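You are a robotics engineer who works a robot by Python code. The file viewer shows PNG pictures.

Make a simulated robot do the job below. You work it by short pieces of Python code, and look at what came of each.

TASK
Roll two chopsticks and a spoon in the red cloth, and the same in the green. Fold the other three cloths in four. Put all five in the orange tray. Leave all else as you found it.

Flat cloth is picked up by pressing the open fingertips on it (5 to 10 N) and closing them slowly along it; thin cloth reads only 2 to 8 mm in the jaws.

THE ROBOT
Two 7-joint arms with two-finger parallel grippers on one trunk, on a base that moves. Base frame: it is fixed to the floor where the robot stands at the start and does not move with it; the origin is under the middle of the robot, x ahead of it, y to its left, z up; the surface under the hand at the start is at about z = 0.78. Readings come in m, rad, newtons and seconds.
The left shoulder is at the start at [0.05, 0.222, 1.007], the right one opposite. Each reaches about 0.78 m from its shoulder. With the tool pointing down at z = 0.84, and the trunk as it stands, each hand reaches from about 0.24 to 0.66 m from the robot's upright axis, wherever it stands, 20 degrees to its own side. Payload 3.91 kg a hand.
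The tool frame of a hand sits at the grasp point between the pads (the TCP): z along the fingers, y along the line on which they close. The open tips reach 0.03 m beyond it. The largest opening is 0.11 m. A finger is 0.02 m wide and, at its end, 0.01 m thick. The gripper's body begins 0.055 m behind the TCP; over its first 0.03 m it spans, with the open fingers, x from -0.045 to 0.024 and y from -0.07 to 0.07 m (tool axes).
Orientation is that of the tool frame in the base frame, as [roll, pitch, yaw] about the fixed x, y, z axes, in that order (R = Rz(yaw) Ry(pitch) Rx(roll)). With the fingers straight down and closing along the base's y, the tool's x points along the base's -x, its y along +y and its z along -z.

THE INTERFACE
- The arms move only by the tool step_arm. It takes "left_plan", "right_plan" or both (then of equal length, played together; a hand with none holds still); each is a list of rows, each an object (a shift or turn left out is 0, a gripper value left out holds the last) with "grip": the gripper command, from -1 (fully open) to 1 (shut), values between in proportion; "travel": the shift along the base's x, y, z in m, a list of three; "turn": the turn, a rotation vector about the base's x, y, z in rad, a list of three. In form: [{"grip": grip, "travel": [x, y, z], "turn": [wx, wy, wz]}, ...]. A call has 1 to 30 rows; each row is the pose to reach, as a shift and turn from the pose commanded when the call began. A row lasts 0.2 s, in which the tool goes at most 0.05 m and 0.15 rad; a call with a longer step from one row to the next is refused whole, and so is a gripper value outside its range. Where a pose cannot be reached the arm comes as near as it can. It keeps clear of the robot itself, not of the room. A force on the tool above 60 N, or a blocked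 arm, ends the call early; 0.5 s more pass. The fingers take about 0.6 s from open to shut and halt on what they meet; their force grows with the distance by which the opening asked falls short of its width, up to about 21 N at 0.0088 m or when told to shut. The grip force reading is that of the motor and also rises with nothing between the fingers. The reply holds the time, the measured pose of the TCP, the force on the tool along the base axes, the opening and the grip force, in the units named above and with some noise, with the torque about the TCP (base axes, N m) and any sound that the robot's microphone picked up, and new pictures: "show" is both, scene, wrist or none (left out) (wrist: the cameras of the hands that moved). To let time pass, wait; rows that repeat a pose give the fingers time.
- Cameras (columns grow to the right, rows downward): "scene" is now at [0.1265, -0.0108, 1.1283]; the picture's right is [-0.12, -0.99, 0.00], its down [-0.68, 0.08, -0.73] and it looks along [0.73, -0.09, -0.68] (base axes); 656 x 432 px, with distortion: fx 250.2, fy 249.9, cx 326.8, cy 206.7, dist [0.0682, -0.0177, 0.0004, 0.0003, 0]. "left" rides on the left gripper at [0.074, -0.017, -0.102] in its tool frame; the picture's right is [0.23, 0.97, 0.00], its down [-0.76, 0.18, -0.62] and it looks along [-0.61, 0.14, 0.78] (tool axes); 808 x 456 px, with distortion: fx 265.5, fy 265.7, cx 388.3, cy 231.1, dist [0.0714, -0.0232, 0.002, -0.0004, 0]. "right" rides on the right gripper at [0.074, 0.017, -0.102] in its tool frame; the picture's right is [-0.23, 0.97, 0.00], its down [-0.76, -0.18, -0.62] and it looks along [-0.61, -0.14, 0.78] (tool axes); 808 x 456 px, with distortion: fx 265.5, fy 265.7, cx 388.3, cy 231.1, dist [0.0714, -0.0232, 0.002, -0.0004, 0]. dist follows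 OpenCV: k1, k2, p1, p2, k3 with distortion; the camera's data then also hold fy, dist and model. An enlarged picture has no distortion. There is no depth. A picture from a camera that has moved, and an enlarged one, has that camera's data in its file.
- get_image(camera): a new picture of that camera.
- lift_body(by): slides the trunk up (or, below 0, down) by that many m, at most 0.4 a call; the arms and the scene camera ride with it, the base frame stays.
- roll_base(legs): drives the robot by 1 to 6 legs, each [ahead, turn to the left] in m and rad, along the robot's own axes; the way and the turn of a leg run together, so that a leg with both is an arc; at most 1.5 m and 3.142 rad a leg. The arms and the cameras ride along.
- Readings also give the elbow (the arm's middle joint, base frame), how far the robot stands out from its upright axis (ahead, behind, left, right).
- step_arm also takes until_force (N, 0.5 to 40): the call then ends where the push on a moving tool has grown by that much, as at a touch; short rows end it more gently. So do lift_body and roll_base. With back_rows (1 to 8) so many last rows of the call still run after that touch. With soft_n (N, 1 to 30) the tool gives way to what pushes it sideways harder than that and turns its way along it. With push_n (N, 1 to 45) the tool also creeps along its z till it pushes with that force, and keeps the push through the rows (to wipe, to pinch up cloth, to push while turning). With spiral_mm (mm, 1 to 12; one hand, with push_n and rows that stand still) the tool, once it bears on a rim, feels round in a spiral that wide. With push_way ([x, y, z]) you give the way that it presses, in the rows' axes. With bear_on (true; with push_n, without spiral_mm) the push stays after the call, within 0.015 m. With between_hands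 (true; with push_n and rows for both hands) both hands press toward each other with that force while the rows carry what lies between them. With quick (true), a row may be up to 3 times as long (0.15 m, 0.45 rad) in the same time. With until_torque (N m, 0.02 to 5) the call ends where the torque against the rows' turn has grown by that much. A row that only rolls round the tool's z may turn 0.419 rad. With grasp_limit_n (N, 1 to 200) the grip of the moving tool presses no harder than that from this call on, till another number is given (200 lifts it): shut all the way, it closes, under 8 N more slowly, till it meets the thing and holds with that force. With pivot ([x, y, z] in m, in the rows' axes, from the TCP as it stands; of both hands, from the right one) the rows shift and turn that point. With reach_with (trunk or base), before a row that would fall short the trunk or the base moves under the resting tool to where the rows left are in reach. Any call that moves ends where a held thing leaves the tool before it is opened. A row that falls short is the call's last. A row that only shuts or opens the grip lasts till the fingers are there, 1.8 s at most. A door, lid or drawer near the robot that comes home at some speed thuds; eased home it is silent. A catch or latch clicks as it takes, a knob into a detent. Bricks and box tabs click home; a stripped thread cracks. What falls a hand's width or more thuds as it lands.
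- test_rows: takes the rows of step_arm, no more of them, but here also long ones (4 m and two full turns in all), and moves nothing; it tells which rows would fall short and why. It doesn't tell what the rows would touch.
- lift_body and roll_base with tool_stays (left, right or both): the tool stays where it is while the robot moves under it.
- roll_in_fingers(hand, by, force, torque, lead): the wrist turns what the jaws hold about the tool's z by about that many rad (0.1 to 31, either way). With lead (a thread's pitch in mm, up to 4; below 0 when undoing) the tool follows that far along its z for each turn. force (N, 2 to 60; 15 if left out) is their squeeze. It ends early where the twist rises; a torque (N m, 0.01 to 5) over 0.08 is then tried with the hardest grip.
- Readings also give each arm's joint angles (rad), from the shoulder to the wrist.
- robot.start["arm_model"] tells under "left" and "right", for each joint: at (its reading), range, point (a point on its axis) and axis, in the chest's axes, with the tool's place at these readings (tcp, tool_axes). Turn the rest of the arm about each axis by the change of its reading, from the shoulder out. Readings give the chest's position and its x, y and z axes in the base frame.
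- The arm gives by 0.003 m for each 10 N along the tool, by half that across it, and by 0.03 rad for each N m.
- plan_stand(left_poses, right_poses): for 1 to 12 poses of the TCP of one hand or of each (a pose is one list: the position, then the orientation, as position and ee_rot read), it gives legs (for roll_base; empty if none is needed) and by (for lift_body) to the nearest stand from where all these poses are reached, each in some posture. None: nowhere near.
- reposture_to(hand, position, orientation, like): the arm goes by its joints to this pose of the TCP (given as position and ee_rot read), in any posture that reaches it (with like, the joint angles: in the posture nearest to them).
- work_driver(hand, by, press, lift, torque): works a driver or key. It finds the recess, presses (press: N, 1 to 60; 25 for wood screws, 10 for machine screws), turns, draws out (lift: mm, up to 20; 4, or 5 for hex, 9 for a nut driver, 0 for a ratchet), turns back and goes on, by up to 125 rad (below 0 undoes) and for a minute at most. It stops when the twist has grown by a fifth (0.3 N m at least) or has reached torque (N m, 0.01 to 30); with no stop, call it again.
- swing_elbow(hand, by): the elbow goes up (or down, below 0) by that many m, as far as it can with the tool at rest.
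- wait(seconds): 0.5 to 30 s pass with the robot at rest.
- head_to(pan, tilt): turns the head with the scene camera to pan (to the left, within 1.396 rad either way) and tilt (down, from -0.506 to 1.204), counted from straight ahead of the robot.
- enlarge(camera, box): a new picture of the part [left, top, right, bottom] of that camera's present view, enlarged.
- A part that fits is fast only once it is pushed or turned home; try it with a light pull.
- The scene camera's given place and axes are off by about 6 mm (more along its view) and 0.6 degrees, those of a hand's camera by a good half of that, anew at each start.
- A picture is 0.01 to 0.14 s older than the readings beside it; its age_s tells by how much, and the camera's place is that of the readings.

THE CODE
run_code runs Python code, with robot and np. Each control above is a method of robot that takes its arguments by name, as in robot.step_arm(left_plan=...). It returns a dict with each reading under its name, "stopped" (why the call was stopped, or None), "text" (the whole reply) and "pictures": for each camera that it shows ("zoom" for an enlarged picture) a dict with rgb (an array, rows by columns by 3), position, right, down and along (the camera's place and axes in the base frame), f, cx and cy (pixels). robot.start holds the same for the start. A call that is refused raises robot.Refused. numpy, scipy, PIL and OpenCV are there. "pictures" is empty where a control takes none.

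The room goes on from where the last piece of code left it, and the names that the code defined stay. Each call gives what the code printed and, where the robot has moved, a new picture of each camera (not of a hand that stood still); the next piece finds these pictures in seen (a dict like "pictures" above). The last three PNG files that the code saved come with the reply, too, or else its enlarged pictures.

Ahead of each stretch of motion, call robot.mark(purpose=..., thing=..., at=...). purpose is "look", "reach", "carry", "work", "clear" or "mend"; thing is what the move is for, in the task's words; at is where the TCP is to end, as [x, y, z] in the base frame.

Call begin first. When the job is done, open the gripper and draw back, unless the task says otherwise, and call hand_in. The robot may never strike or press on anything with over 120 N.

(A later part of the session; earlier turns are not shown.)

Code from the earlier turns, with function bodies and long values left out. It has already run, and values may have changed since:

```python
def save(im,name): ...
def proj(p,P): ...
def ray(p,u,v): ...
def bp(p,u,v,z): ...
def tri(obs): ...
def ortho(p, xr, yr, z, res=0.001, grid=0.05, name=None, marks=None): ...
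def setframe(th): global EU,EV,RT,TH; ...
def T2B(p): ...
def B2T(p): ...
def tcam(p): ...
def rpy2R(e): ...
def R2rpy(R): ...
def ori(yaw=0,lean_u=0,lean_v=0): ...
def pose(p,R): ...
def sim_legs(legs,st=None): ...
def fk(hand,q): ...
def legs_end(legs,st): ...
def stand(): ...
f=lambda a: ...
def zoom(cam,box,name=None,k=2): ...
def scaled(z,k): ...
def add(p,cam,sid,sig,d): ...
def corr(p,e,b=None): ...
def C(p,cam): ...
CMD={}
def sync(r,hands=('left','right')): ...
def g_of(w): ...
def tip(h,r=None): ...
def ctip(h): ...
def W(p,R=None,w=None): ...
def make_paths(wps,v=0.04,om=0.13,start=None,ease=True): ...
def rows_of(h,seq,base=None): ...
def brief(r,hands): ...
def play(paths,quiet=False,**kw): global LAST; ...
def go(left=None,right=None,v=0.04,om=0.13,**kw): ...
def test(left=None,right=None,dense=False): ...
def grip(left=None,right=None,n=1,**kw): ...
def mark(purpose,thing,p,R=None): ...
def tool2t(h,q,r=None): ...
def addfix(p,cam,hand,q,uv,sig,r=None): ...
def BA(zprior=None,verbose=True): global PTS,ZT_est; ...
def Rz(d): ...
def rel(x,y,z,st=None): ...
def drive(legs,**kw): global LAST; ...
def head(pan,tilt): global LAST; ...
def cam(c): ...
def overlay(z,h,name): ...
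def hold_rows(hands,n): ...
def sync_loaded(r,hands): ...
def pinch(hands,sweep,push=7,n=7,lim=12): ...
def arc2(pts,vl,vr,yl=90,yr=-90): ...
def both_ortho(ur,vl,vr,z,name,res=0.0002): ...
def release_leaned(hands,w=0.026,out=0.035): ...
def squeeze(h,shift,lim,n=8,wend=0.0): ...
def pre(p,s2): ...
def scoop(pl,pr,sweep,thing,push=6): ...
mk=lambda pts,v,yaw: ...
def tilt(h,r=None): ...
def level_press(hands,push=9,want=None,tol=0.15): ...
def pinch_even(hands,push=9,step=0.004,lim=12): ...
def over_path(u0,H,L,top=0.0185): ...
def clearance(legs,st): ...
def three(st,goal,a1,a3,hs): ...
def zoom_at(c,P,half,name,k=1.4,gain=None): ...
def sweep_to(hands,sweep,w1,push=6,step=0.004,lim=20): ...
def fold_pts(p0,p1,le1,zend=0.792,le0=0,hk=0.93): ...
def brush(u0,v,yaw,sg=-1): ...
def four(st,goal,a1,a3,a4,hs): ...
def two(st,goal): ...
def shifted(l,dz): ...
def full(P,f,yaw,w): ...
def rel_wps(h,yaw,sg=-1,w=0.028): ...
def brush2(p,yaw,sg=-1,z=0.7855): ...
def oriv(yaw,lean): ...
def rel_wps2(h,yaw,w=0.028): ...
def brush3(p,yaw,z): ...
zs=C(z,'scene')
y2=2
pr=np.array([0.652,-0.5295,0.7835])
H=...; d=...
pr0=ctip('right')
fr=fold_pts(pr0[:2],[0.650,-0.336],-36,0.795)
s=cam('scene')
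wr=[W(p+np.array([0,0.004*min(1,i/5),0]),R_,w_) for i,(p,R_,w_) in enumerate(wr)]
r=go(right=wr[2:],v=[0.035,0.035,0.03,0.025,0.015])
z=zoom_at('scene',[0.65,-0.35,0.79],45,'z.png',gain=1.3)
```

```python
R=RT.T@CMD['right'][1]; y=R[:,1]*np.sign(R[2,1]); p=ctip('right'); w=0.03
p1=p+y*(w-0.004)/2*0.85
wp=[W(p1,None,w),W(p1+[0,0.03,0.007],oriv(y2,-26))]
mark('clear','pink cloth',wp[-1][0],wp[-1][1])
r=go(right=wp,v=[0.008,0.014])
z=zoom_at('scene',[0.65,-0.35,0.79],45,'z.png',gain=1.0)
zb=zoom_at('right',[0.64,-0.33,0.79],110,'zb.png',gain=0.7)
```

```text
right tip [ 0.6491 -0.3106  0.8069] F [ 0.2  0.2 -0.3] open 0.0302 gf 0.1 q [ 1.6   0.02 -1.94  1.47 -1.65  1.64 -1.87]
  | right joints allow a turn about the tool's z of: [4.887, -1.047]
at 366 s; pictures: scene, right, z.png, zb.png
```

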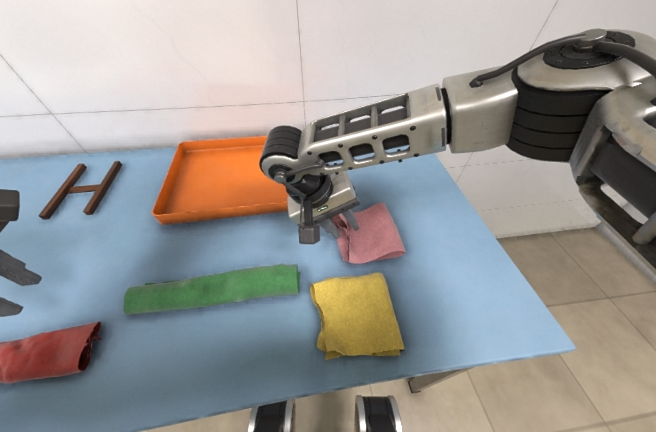

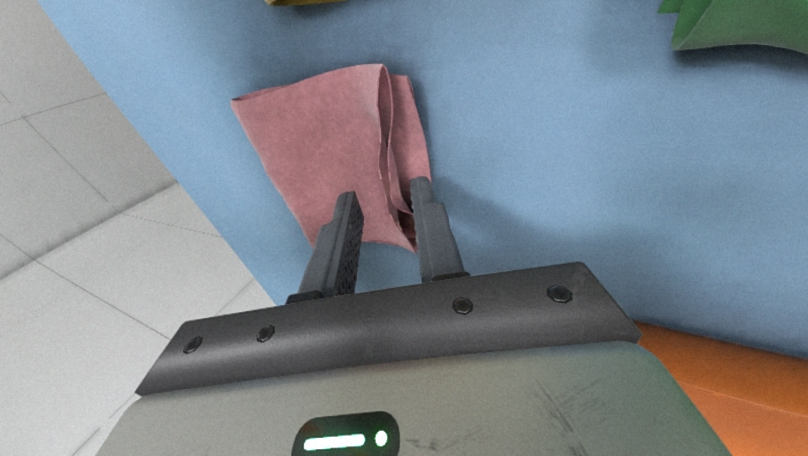

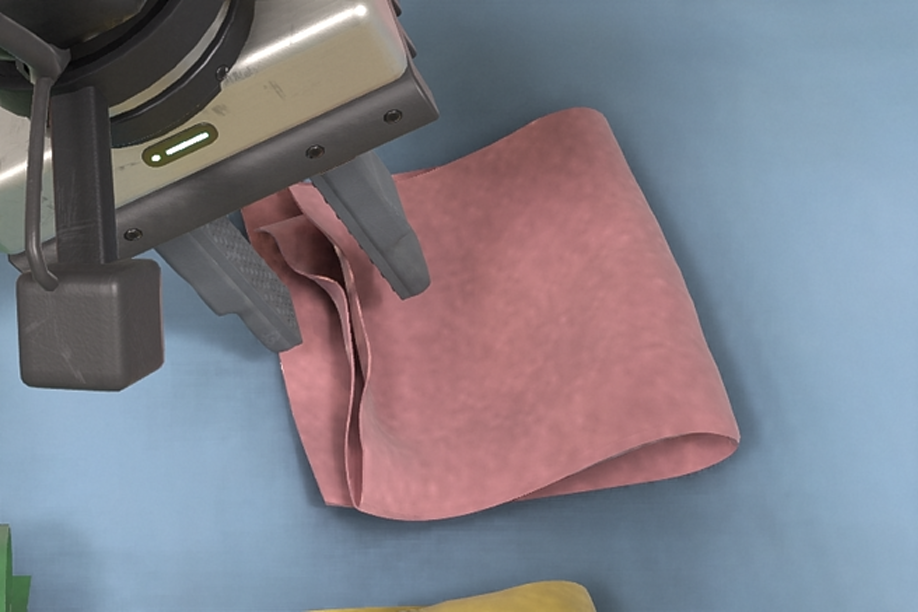

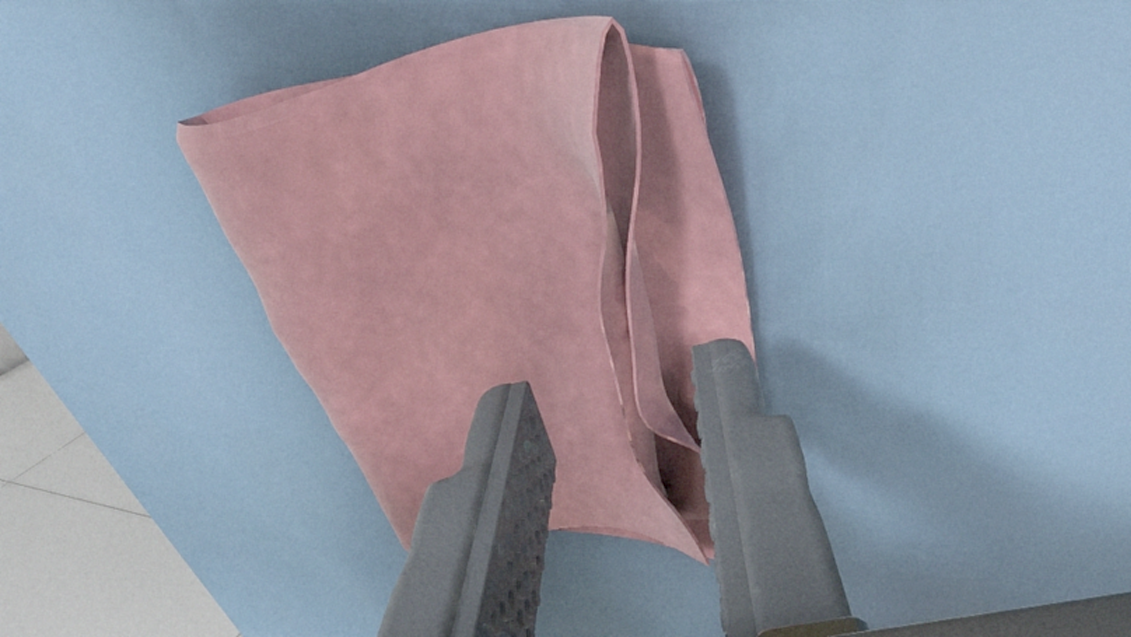

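```python
u,v,_=ctip('right'); zt=0.788
wp=[W([u,v+0.007,0.798],oriv(y2,-15)),W([u,v+0.018,zt+0.003],oriv(y2,-4)),W([u,v+0.028,zt],oriv(y2,2)),W([u,v+0.044,zt],oriv(y2,2)),W([u-0.005,v+0.040,0.835],oriv(y2,0))]
wp2=[W([0.60,-0.42,0.885],ori(-10)),W([0.50,-0.62,0.90],ori(-40))]
if test(right=wp+wp2):
    mark('work','pink cloth',wp[3][0],wp[3][1])
    r=go(right=wp,v=[0.012,0.010,0.010,0.010,0.03],quiet=True)
    mark('clear','pink cloth',wp2[-1][0],wp2[-1][1])
    r=go(right=wp2,v=0.045)
    z=zoom_at('scene',[0.65,-0.35,0.79],40,'z.png',gain=1.0)
    zt_=zoom_at('scene',[0.86,-0.10,0.79],62,'zt.png',gain=1.0)
    s=cam('scene'); im=ortho(s,(0.40,1.04),(-0.50,0.15),0.784,0.0007,0.05,'o.png')
```

```text
every row is in reach
right tip [ 0.4979 -0.6199  0.8982] F [1.7 1.2 1.5] open 0.0302 gf 0.1 q [ 1.75  1.56 -1.69  2.18 -1.54  1.62 -1.97]
  | right joints allow a turn about the tool's z of: [4.887, -0.873]
at 372 s; pictures: scene, right, z.png, zt.png, o.png
```

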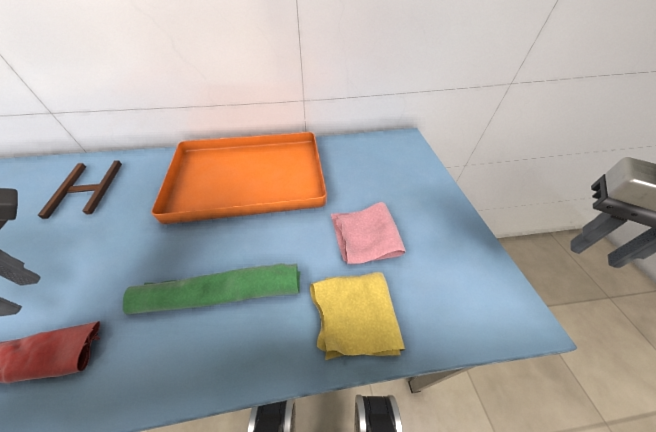

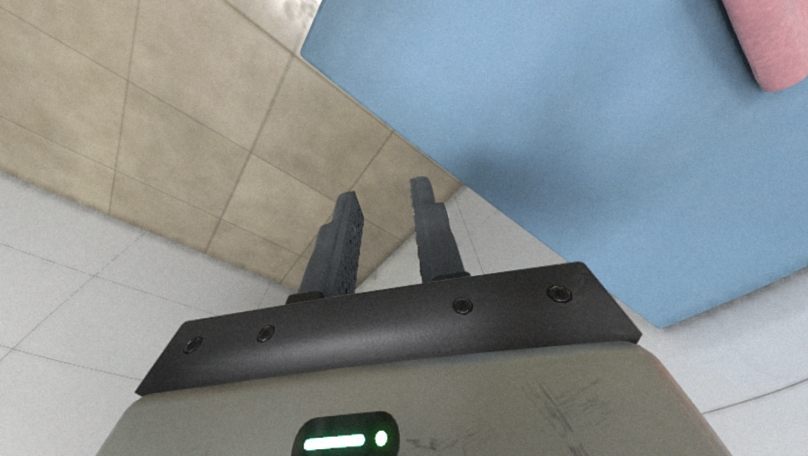

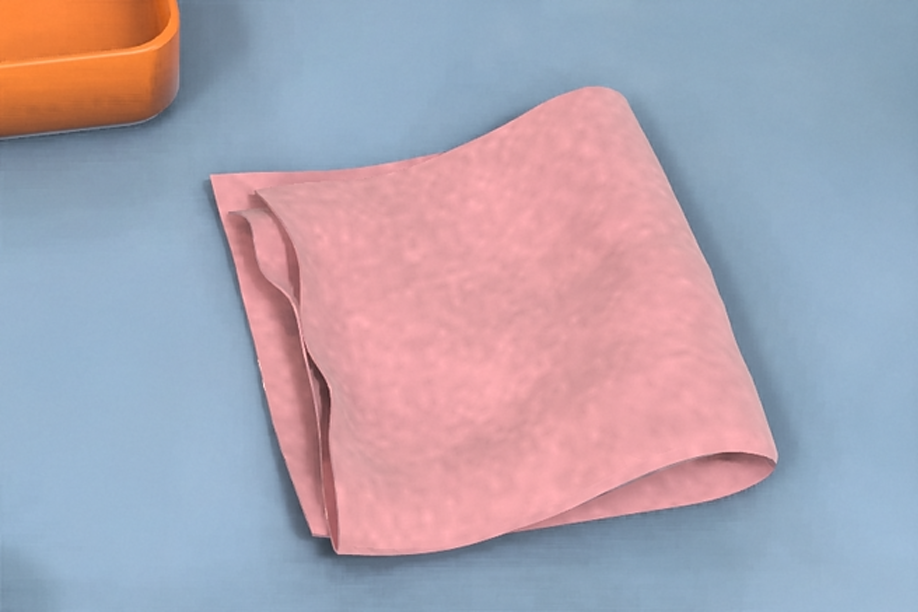

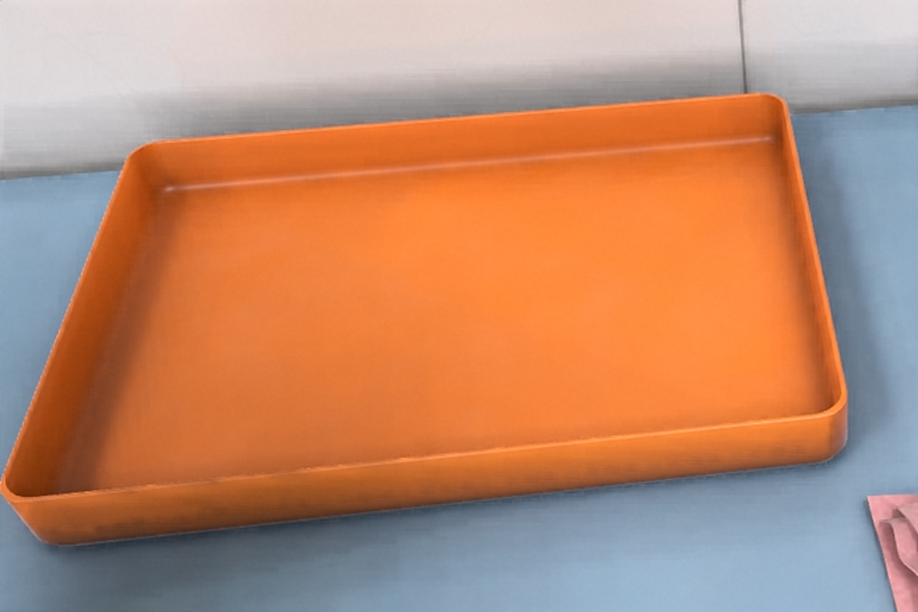

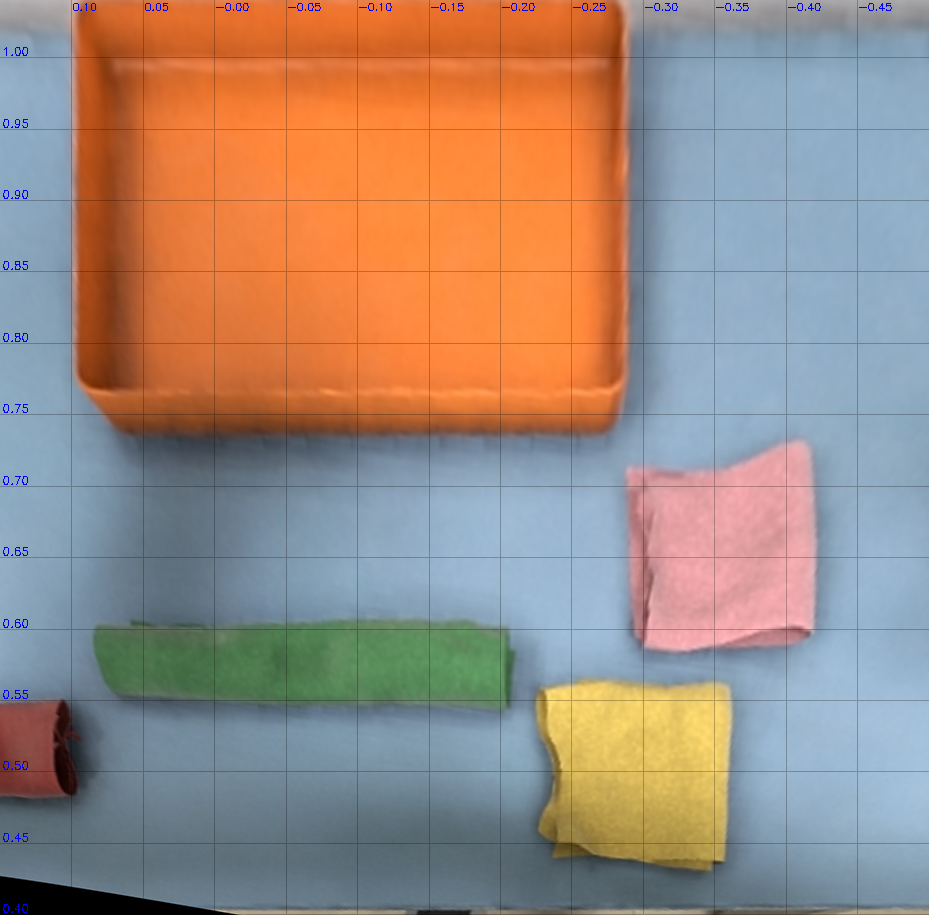

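```python
def o2(yaw,lu=0,lv=0): return ori(yaw,lu,lv)
for dz in (0,0.08):
  print('dz',dz)
  for y0,y1 in ((180,270),(0,90)):
    seq=[W([0.53,0.33,0.87],ori((90+y0)/2)),W([0.507,0.52,0.82],ori(y0,0,-5)),W([0.507,0.52,0.781],ori(y0,0,-5)),W([0.507,0.49,0.93],ori(y0)),W([0.70,0.25,0.95],ori((y0+y1)/2,10)),W([0.96,0.0,0.93],ori(y1,30)),W([0.95,0.0,0.88],ori(y1,30)),W([0.875,0.0,0.797],ori(y1,32))]
    print(y0,end=' '); test(left=shifted(seq,dz))
```

```text
dz 0
180 left hand would fall short: row 6, 7, 8 (row 6: joint 7 at its end (1 is at the shoulder); short by 0.058 m and 0.89 rad; another posture of the arm reaches the last pose; with reach_with the robot looks for a place from which the rows are in reach)
0 left hand would fall short: row 2, 3, 4, 5 (row 2: joint 7 at its end (1 is at the shoulder); short by 0.121 m and 0.489 rad; another posture of the arm reaches the last pose; with reach_with the robot looks for a place from which the rows are in reach)
dz 0.08
180 left hand would fall short: row 6, 7, 8 (row 6: joint 7 at its end (1 is at the shoulder); short by 0.066 m and 1.012 rad; another posture of the arm reaches the last pose; with reach_with the robot looks for a place from which the rows are in reach)
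0 left hand would fall short: row 2, 3, 4, 5 (row 2: joint 7 at its end (1 is at the shoulder); short by 0.121 m and 0.489 rad; another posture of the arm reaches the last pose; with reach_with the robot looks for a place from which the rows are in reach)
at 372 s; pictures: scene
```

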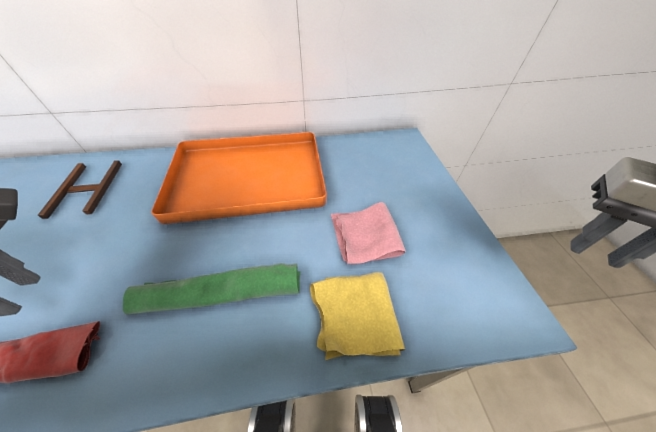

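```python
wl=[W([0.535,0.34,0.875],ori(135),0.034),W([0.509,0.505,0.845],ori(175,0,-3),0.037),W([0.507,0.523,0.822],ori(180,0,-4),0.037)]
rest=[W([0.507,0.523,0.783]),W([0.507,0.49,0.93],ori(180)),W([0.72,0.24,0.95],ori(135,12)),W([0.955,0.0,0.92],ori(90,33)),W([0.955,0.0,0.885],ori(90,33)),W([0.872,0.0,0.797],ori(90,33))]
if test(left=wl+rest):
    mark('reach','white cloth',wl[-1][0],wl[-1][1])
    r=go(left=wl,v=[0.046,0.044,0.025])
    im=ortho(cam('left'),(0.41,0.60),(0.39,0.58),0.788,0.00025,0.01,'o2.png')
```

```text
every row is in reach
left tip [0.5077 0.5235 0.8218] F [-0.3 -0.8  1.2] open 0.0353 gf 0.1 q [ 2.05  1.68 -2.26  0.6  -1.37  1.47 -0.93]
  | left joints allow a turn about the tool's z of: [2.094, -3.84]
at 375 s; pictures: scene, left, o2.png
```

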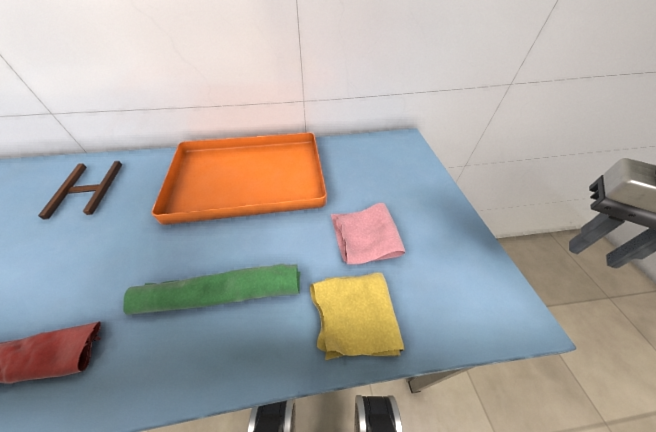

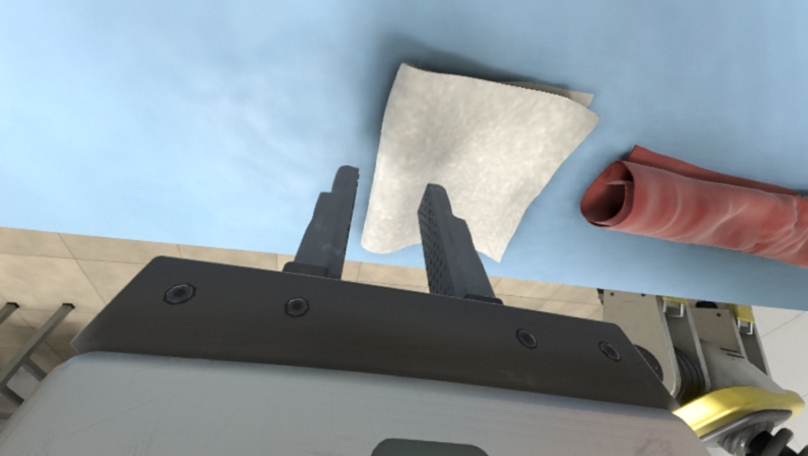

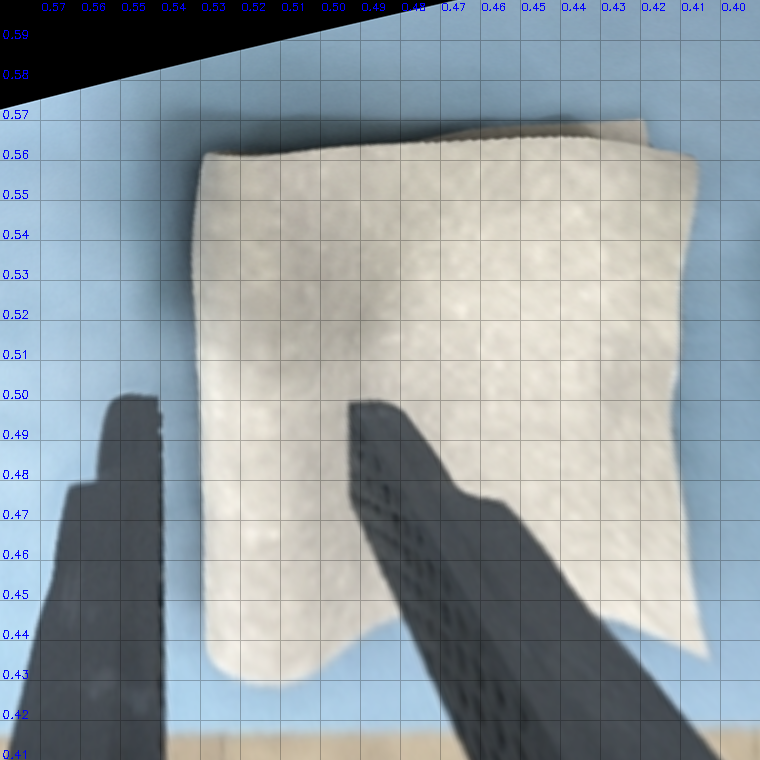

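```python
pl=np.array([0.506,0.5195,0.7855])
r=go(left=[W(pl+[0,0,0.014]),W(pl)],v=[0.016,0.009],quiet=True)
mark('reach','white cloth',pl+[0,-0.015,-0.002],ori(180,0,-4))
H=['left']
r=play(hold_rows(H,4),push_n=6); sync_loaded(r,H); print(tilt('left'))
r=sweep_to(H,[0,-1,0],0.018)
za=zoom_at('left',[0.506,0.505,0.79],80,'za.png',gain=1.5)
```

```text
left tip [0.5058 0.5198 0.7826] F [-0.5 -0.9  3.5] open 0.035 gf 0.1 q [ 1.88  1.61 -2.54  0.57 -0.95  1.29 -1.  ]
  | left joints allow a turn about the tool's z of: [1.92, -4.014]
[-0.09 -4.39]
left tip [0.5068 0.511  0.7819] F [-1.6  2.7  4.1] open 0.0182 gf 0.1 q [ 1.89  1.69 -2.36  0.69 -1.17  1.3  -0.9 ]
  | left joints allow a turn about the tool's z of: [2.094, -3.84]
at 378 s; pictures: scene, left, za.png
```

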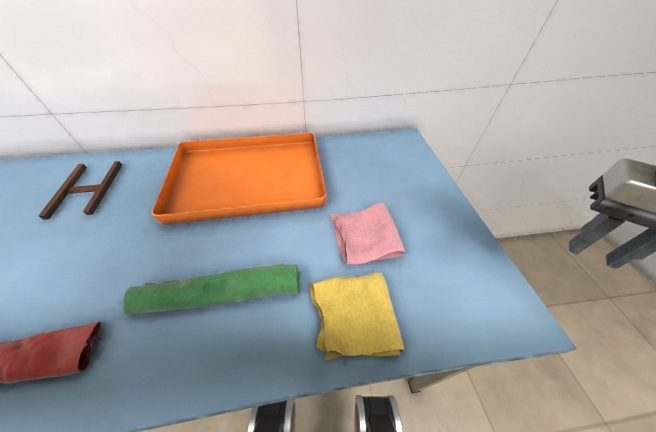

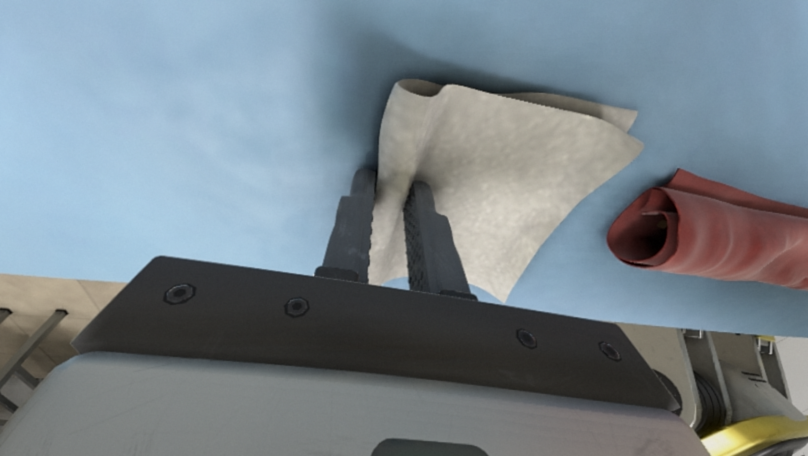

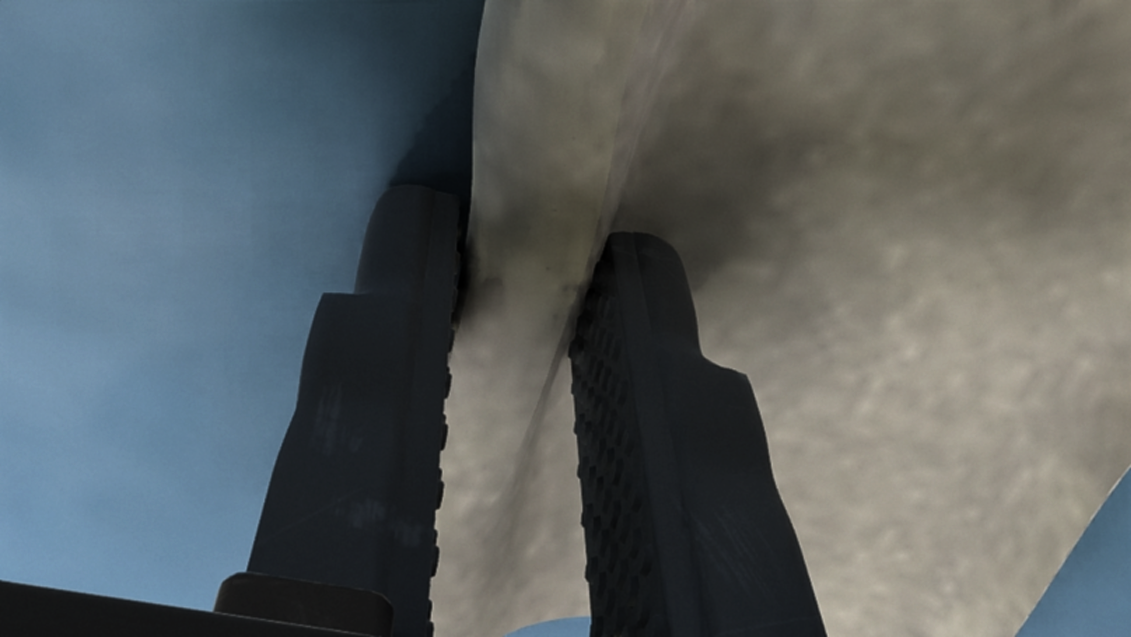

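```python
r=sweep_to(H,[0,-1,0],0.0,lim=12)
p0=ctip('left')
wl=[W(p0+[0,-0.002,0.025],ori(180,0,-3)),W([0.515,0.475,0.90],ori(178)),W([0.60,0.39,0.945],ori(158,5)),W([0.75,0.20,0.95],ori(125,16))]
if r['left_opening']>0.003 and test(left=wl):
    mark('carry','white cloth',[0.872,0.0,0.797],ori(90,33))
    r=go(left=wl,v=[0.015,0.03,0.04,0.042])
    z=zoom_at('scene',[0.75,0.20,0.90],60,'z.png',gain=1.3)
```

```text
left tip [0.5067 0.5038 0.782 ] F [-1.6  3.1  5.1] open 0.0134 gf 11.1 q [ 1.87  1.73 -2.26  0.78 -1.26  1.31 -0.85]
  | left joints allow a turn about the tool's z of: [2.094, -3.84]
every row is in reach
left tip [0.7495 0.1993 0.9493] F [-2.3  0.4  0.4] open 0.0028 gf 13.4 q [ 1.67  1.44 -1.5   1.68 -1.64  1.48 -0.58]
  | left joints allow a turn about the tool's z of: [2.269, -3.491]
at 384 s; pictures: scene, left, z.png
```

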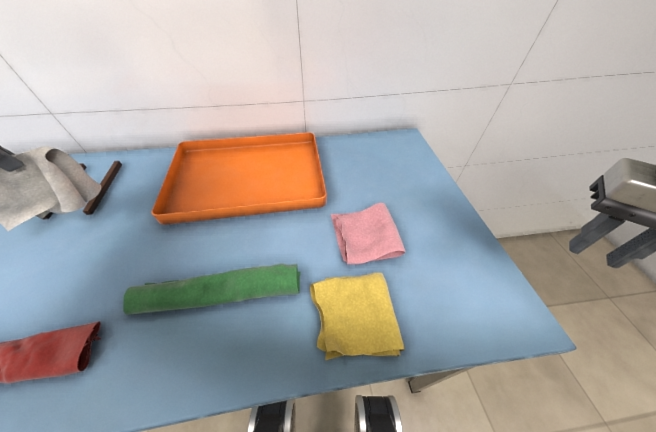

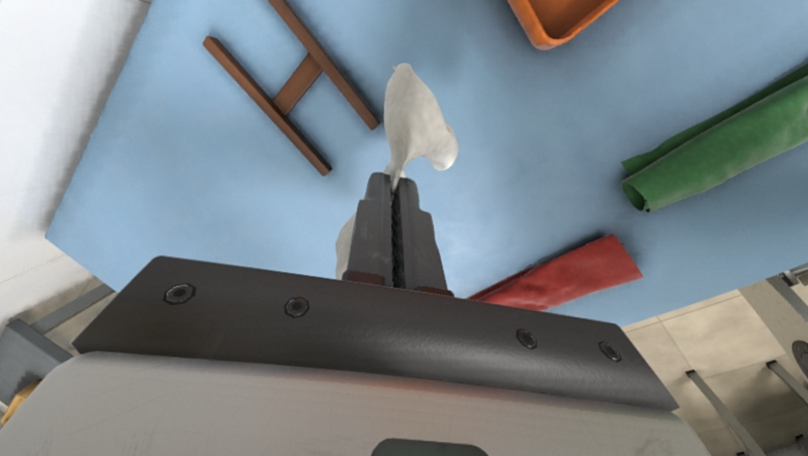

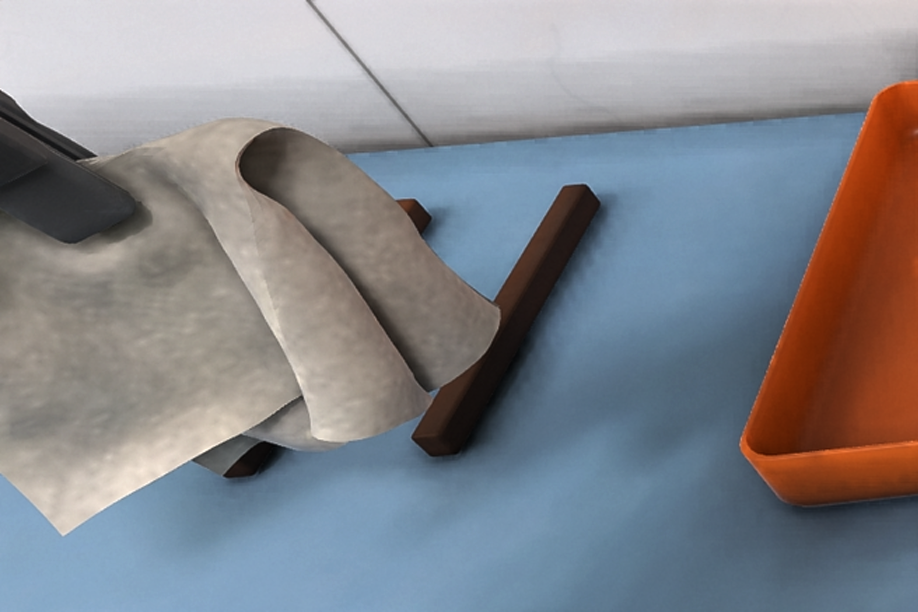

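```python
za=zoom('left',[300,40,500,290],None,1.3); save(255*(za['rgb']/255.)**1.8,'za.png')
z=zoom('scene',[0,125,130,245],None,1.6); save(255*(z['rgb']/255.)**1.2,'z.png'); print(z['rgb'].shape,za['rgb'].shape)
```

```text
(699, 1050, 3) (592, 1050, 3)
at 384 s; pictures: za.png, z.png
```

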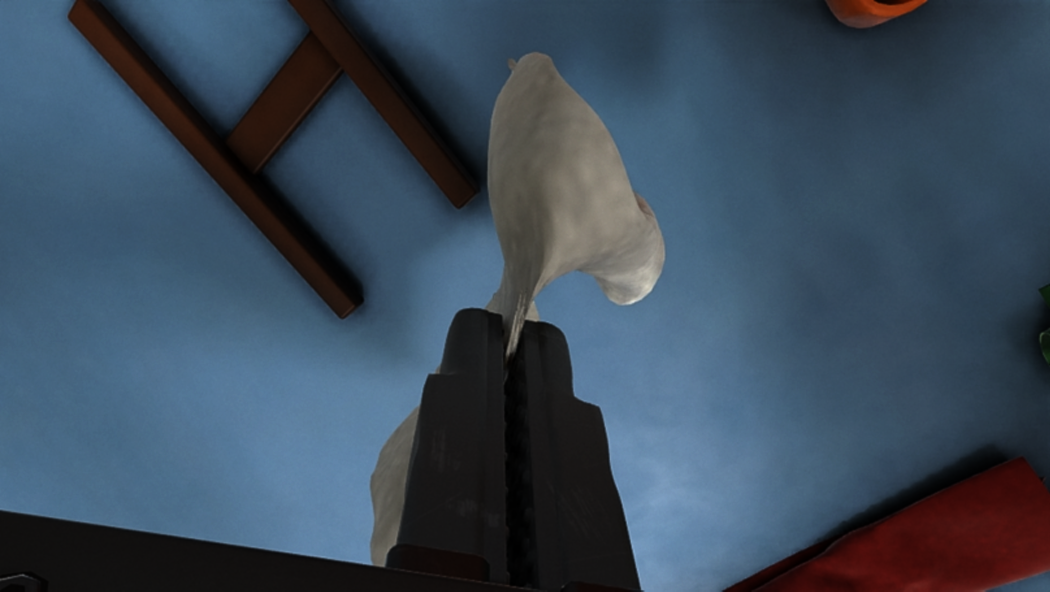

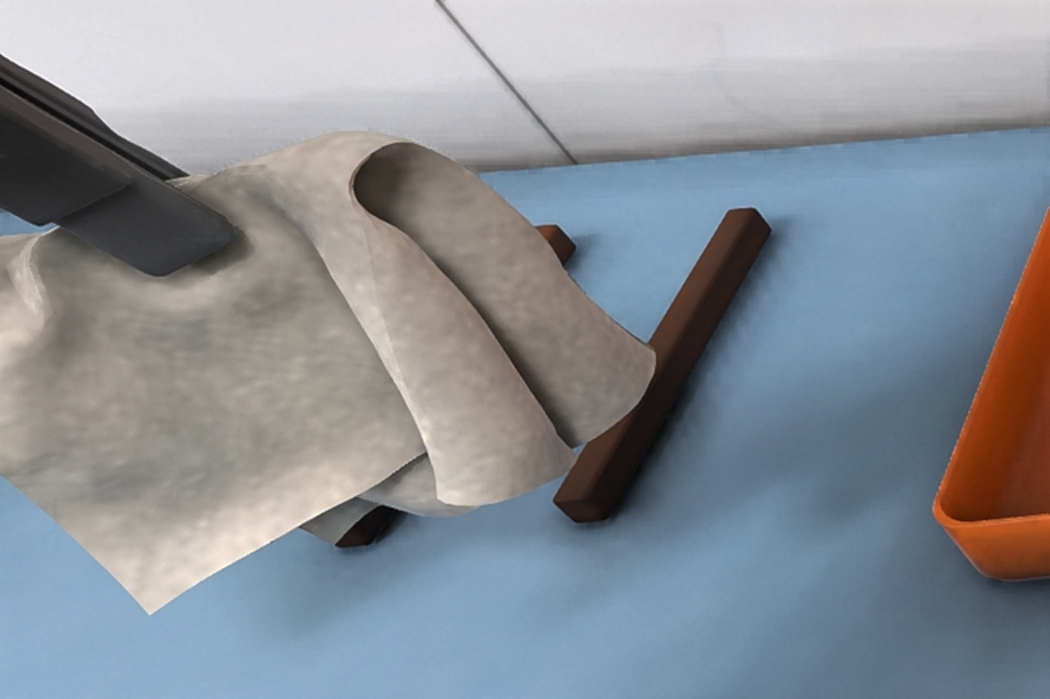

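```python
wl=[W([0.87,0.06,0.945],ori(100,28)),W([0.94,-0.002,0.925],ori(90,33))]
r=go(left=wl,v=[0.04,0.03])
z=zoom_at('scene',[0.94,0.0,0.86],45,'z.png',gain=1.2)
za=zoom('left',[200,0,560,290],None,1.2); save(255*(za['rgb']/255.)**1.3,'za.png')
```

```text
left tip [ 0.9393 -0.0024  0.9242] F [-0.4  1.6  0.9] open 0.0028 gf 13.3 q [ 1.58  0.74 -1.57  1.23 -1.93  1.13 -0.85]
  | left joints allow a turn about the tool's z of: [2.094, -4.014]
at 387 s; pictures: scene, left, z.png, za.png
```

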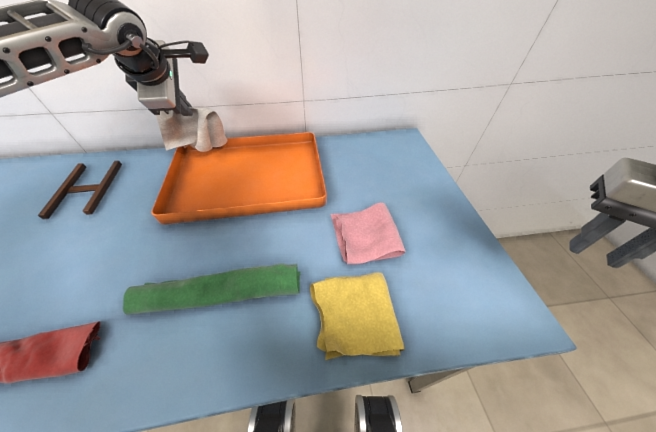

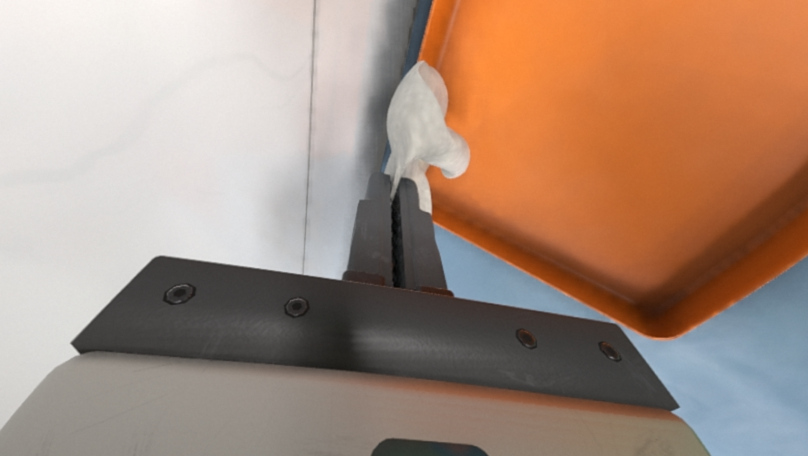

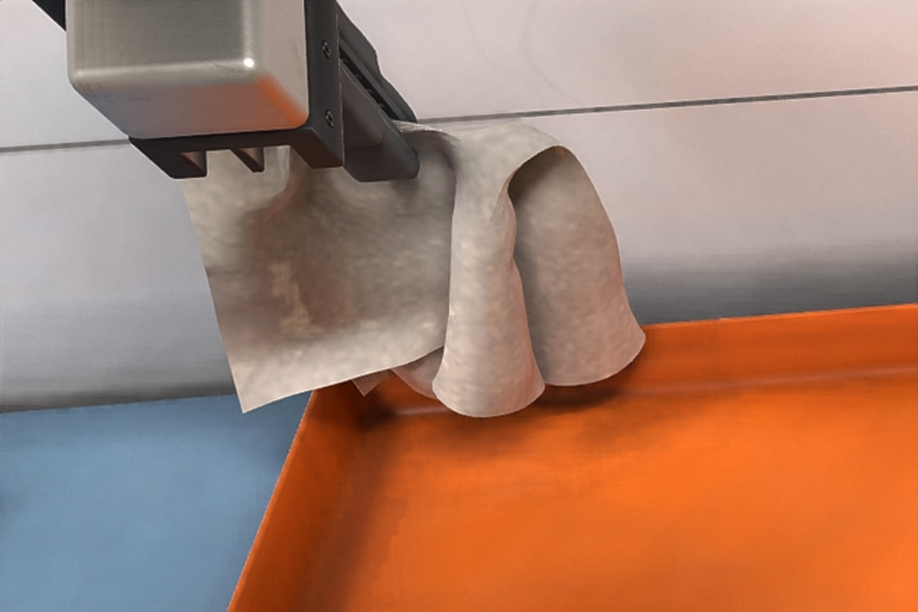

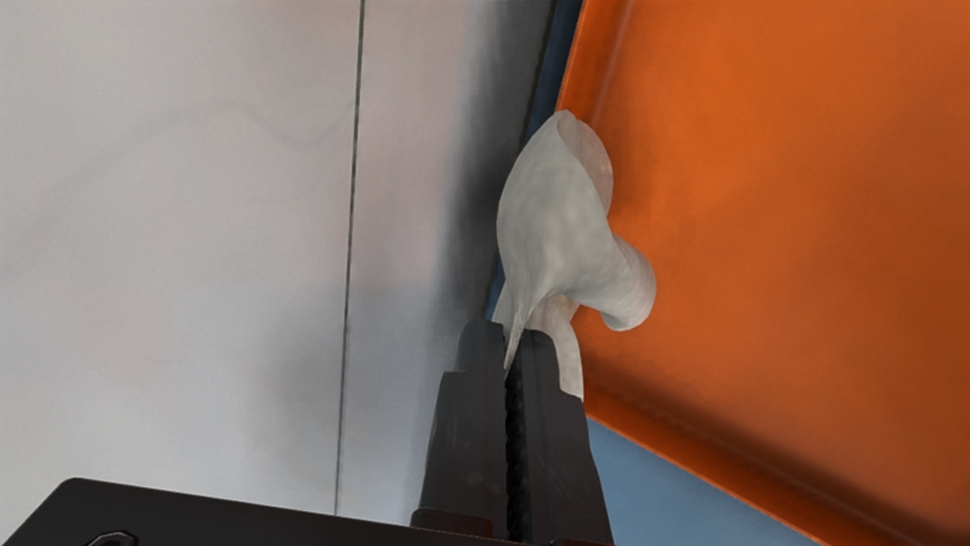

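```python
zs=C(z,'scene'); zl=C(za,'left')
for nm,(a_,b_) in {'flange':((480,415),(640,300)),'backR':((645,340),(609,180)),'leftB':((243,412),(582,398)),'spineR':((560,147),(562,112))}.items():
    print(nm,[np.round(x,4) for x in tri([(zs,*a_),(zl,*b_)])])
for nm,px in {'leftB':(243,412),'backR':(645,340),'in':(365,394)}.items():
    print(nm,[bp(zs,*px,zz).round(3).tolist() for zz in (0.81,0.82,0.83,0.84)])
```

```text
flange [array([0.9311, 0.0035, 0.8221]), array([0., 0.])]
backR [array([ 0.9616, -0.0454,  0.8284]), array([0.0093, 0.0093])]
leftB [array([0.9379, 0.075 , 0.8221]), array([0.0128, 0.0128])]
spineR [array([ 0.9434, -0.0577,  0.9183]), array([0.0037, 0.0037])]
leftB [[0.964, 0.101, 0.81], [0.949, 0.093, 0.82], [0.934, 0.085, 0.83], [0.919, 0.077, 0.84]]
backR [[0.991, -0.047, 0.81], [0.975, -0.051, 0.82], [0.96, -0.056, 0.83], [0.944, -0.06, 0.84]]
in [[0.969, 0.057, 0.81], [0.954, 0.05, 0.82], [0.939, 0.043, 0.83], [0.924, 0.036, 0.84]]
at 387 s; pictures: none, as the robot has not moved
```

```python
wl=[W([0.938,-0.075,0.905],ori(90,30)),W([0.928,-0.078,0.870],ori(90,28)),W([0.908,-0.052,0.840],ori(90,28)),W([0.884,-0.024,0.818],ori(90,30))]
if test(left=wl):
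    r=go(left=wl,v=[0.03,0.02,0.018,0.018])
    z=zoom_at('scene',[0.92,-0.02,0.80],45,'z.png',gain=1.2)
    za=zoom('left',[150,0,550,290],None,1.2); save(255*(za['rgb']/255.)**1.3,'za.png')
```

```text
every row is in reach
left tip [ 0.883  -0.0243  0.8168] F [-0.5 -0.8  0.2] open 0.0028 gf 13.3 q [ 1.4   0.79 -1.64  1.44 -2.09  1.04 -0.6 ]
  | left joints allow a turn about the tool's z of: [2.443, -4.189]
at 389 s; pictures: scene, left, z.png, za.png
```

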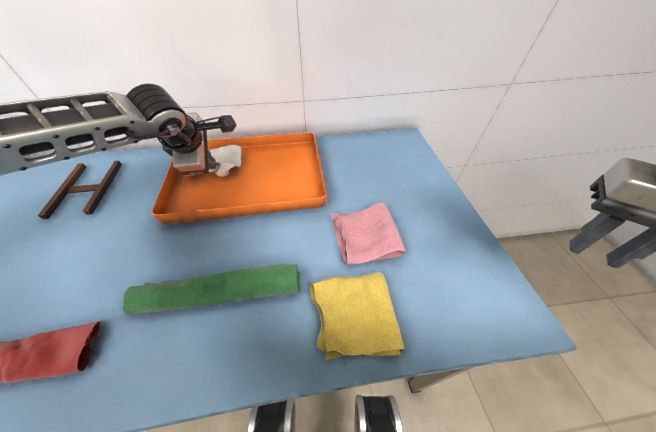

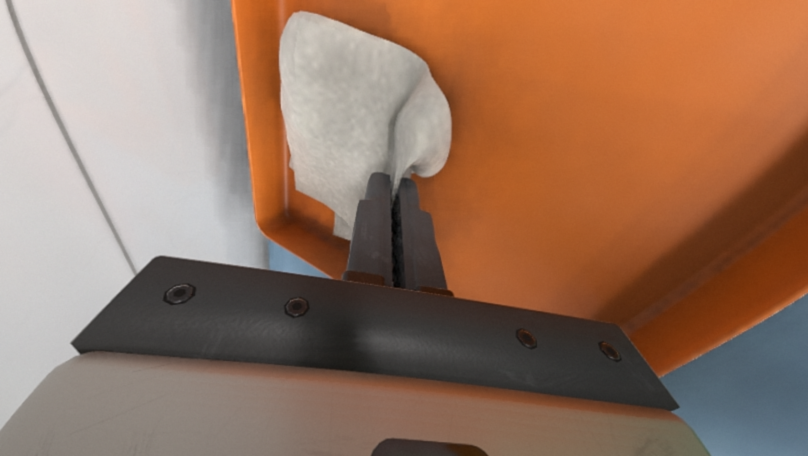

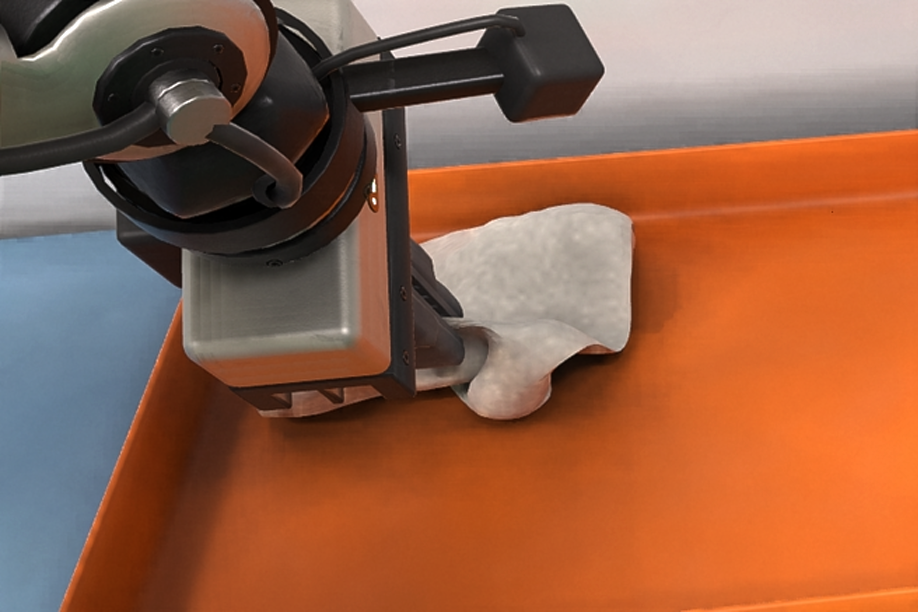

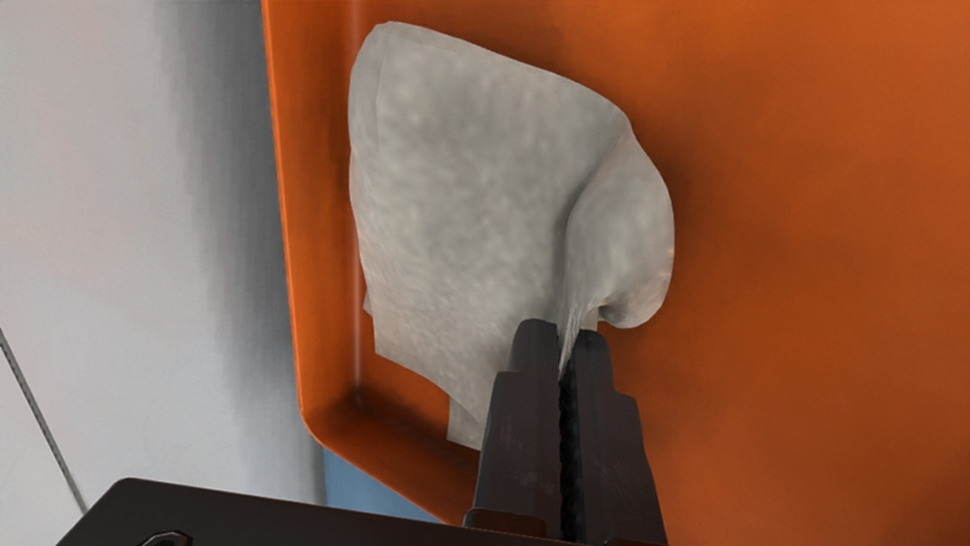

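```python
wl=[W([0.866,-0.012,0.804],ori(90,33)),W([0.853,-0.008,0.798],ori(90,33))]
r=go(left=wl,v=[0.015,0.012])
z=zoom_at('scene',[0.92,-0.02,0.80],45,'z.png',gain=1.2)
za=zoom('left',[130,0,530,290],None,1.2); save(255*(za['rgb']/255.)**1.3,'za.png')
im=ortho(cam('left'),(0.80,1.01),(-0.12,0.10),0.79,0.0003,0.02,'o2.png')
```

```text
left tip [ 0.8527 -0.0079  0.7986] F [-0.2 -2.8  3.5] open 0.0031 gf 13.2 q [ 1.35  0.91 -1.66  1.63 -2.26  0.99 -0.45]
  | left joints allow a turn about the tool's z of: [2.967, -4.189]
at 391 s; pictures: scene, left, z.png, za.png, o2.png
```

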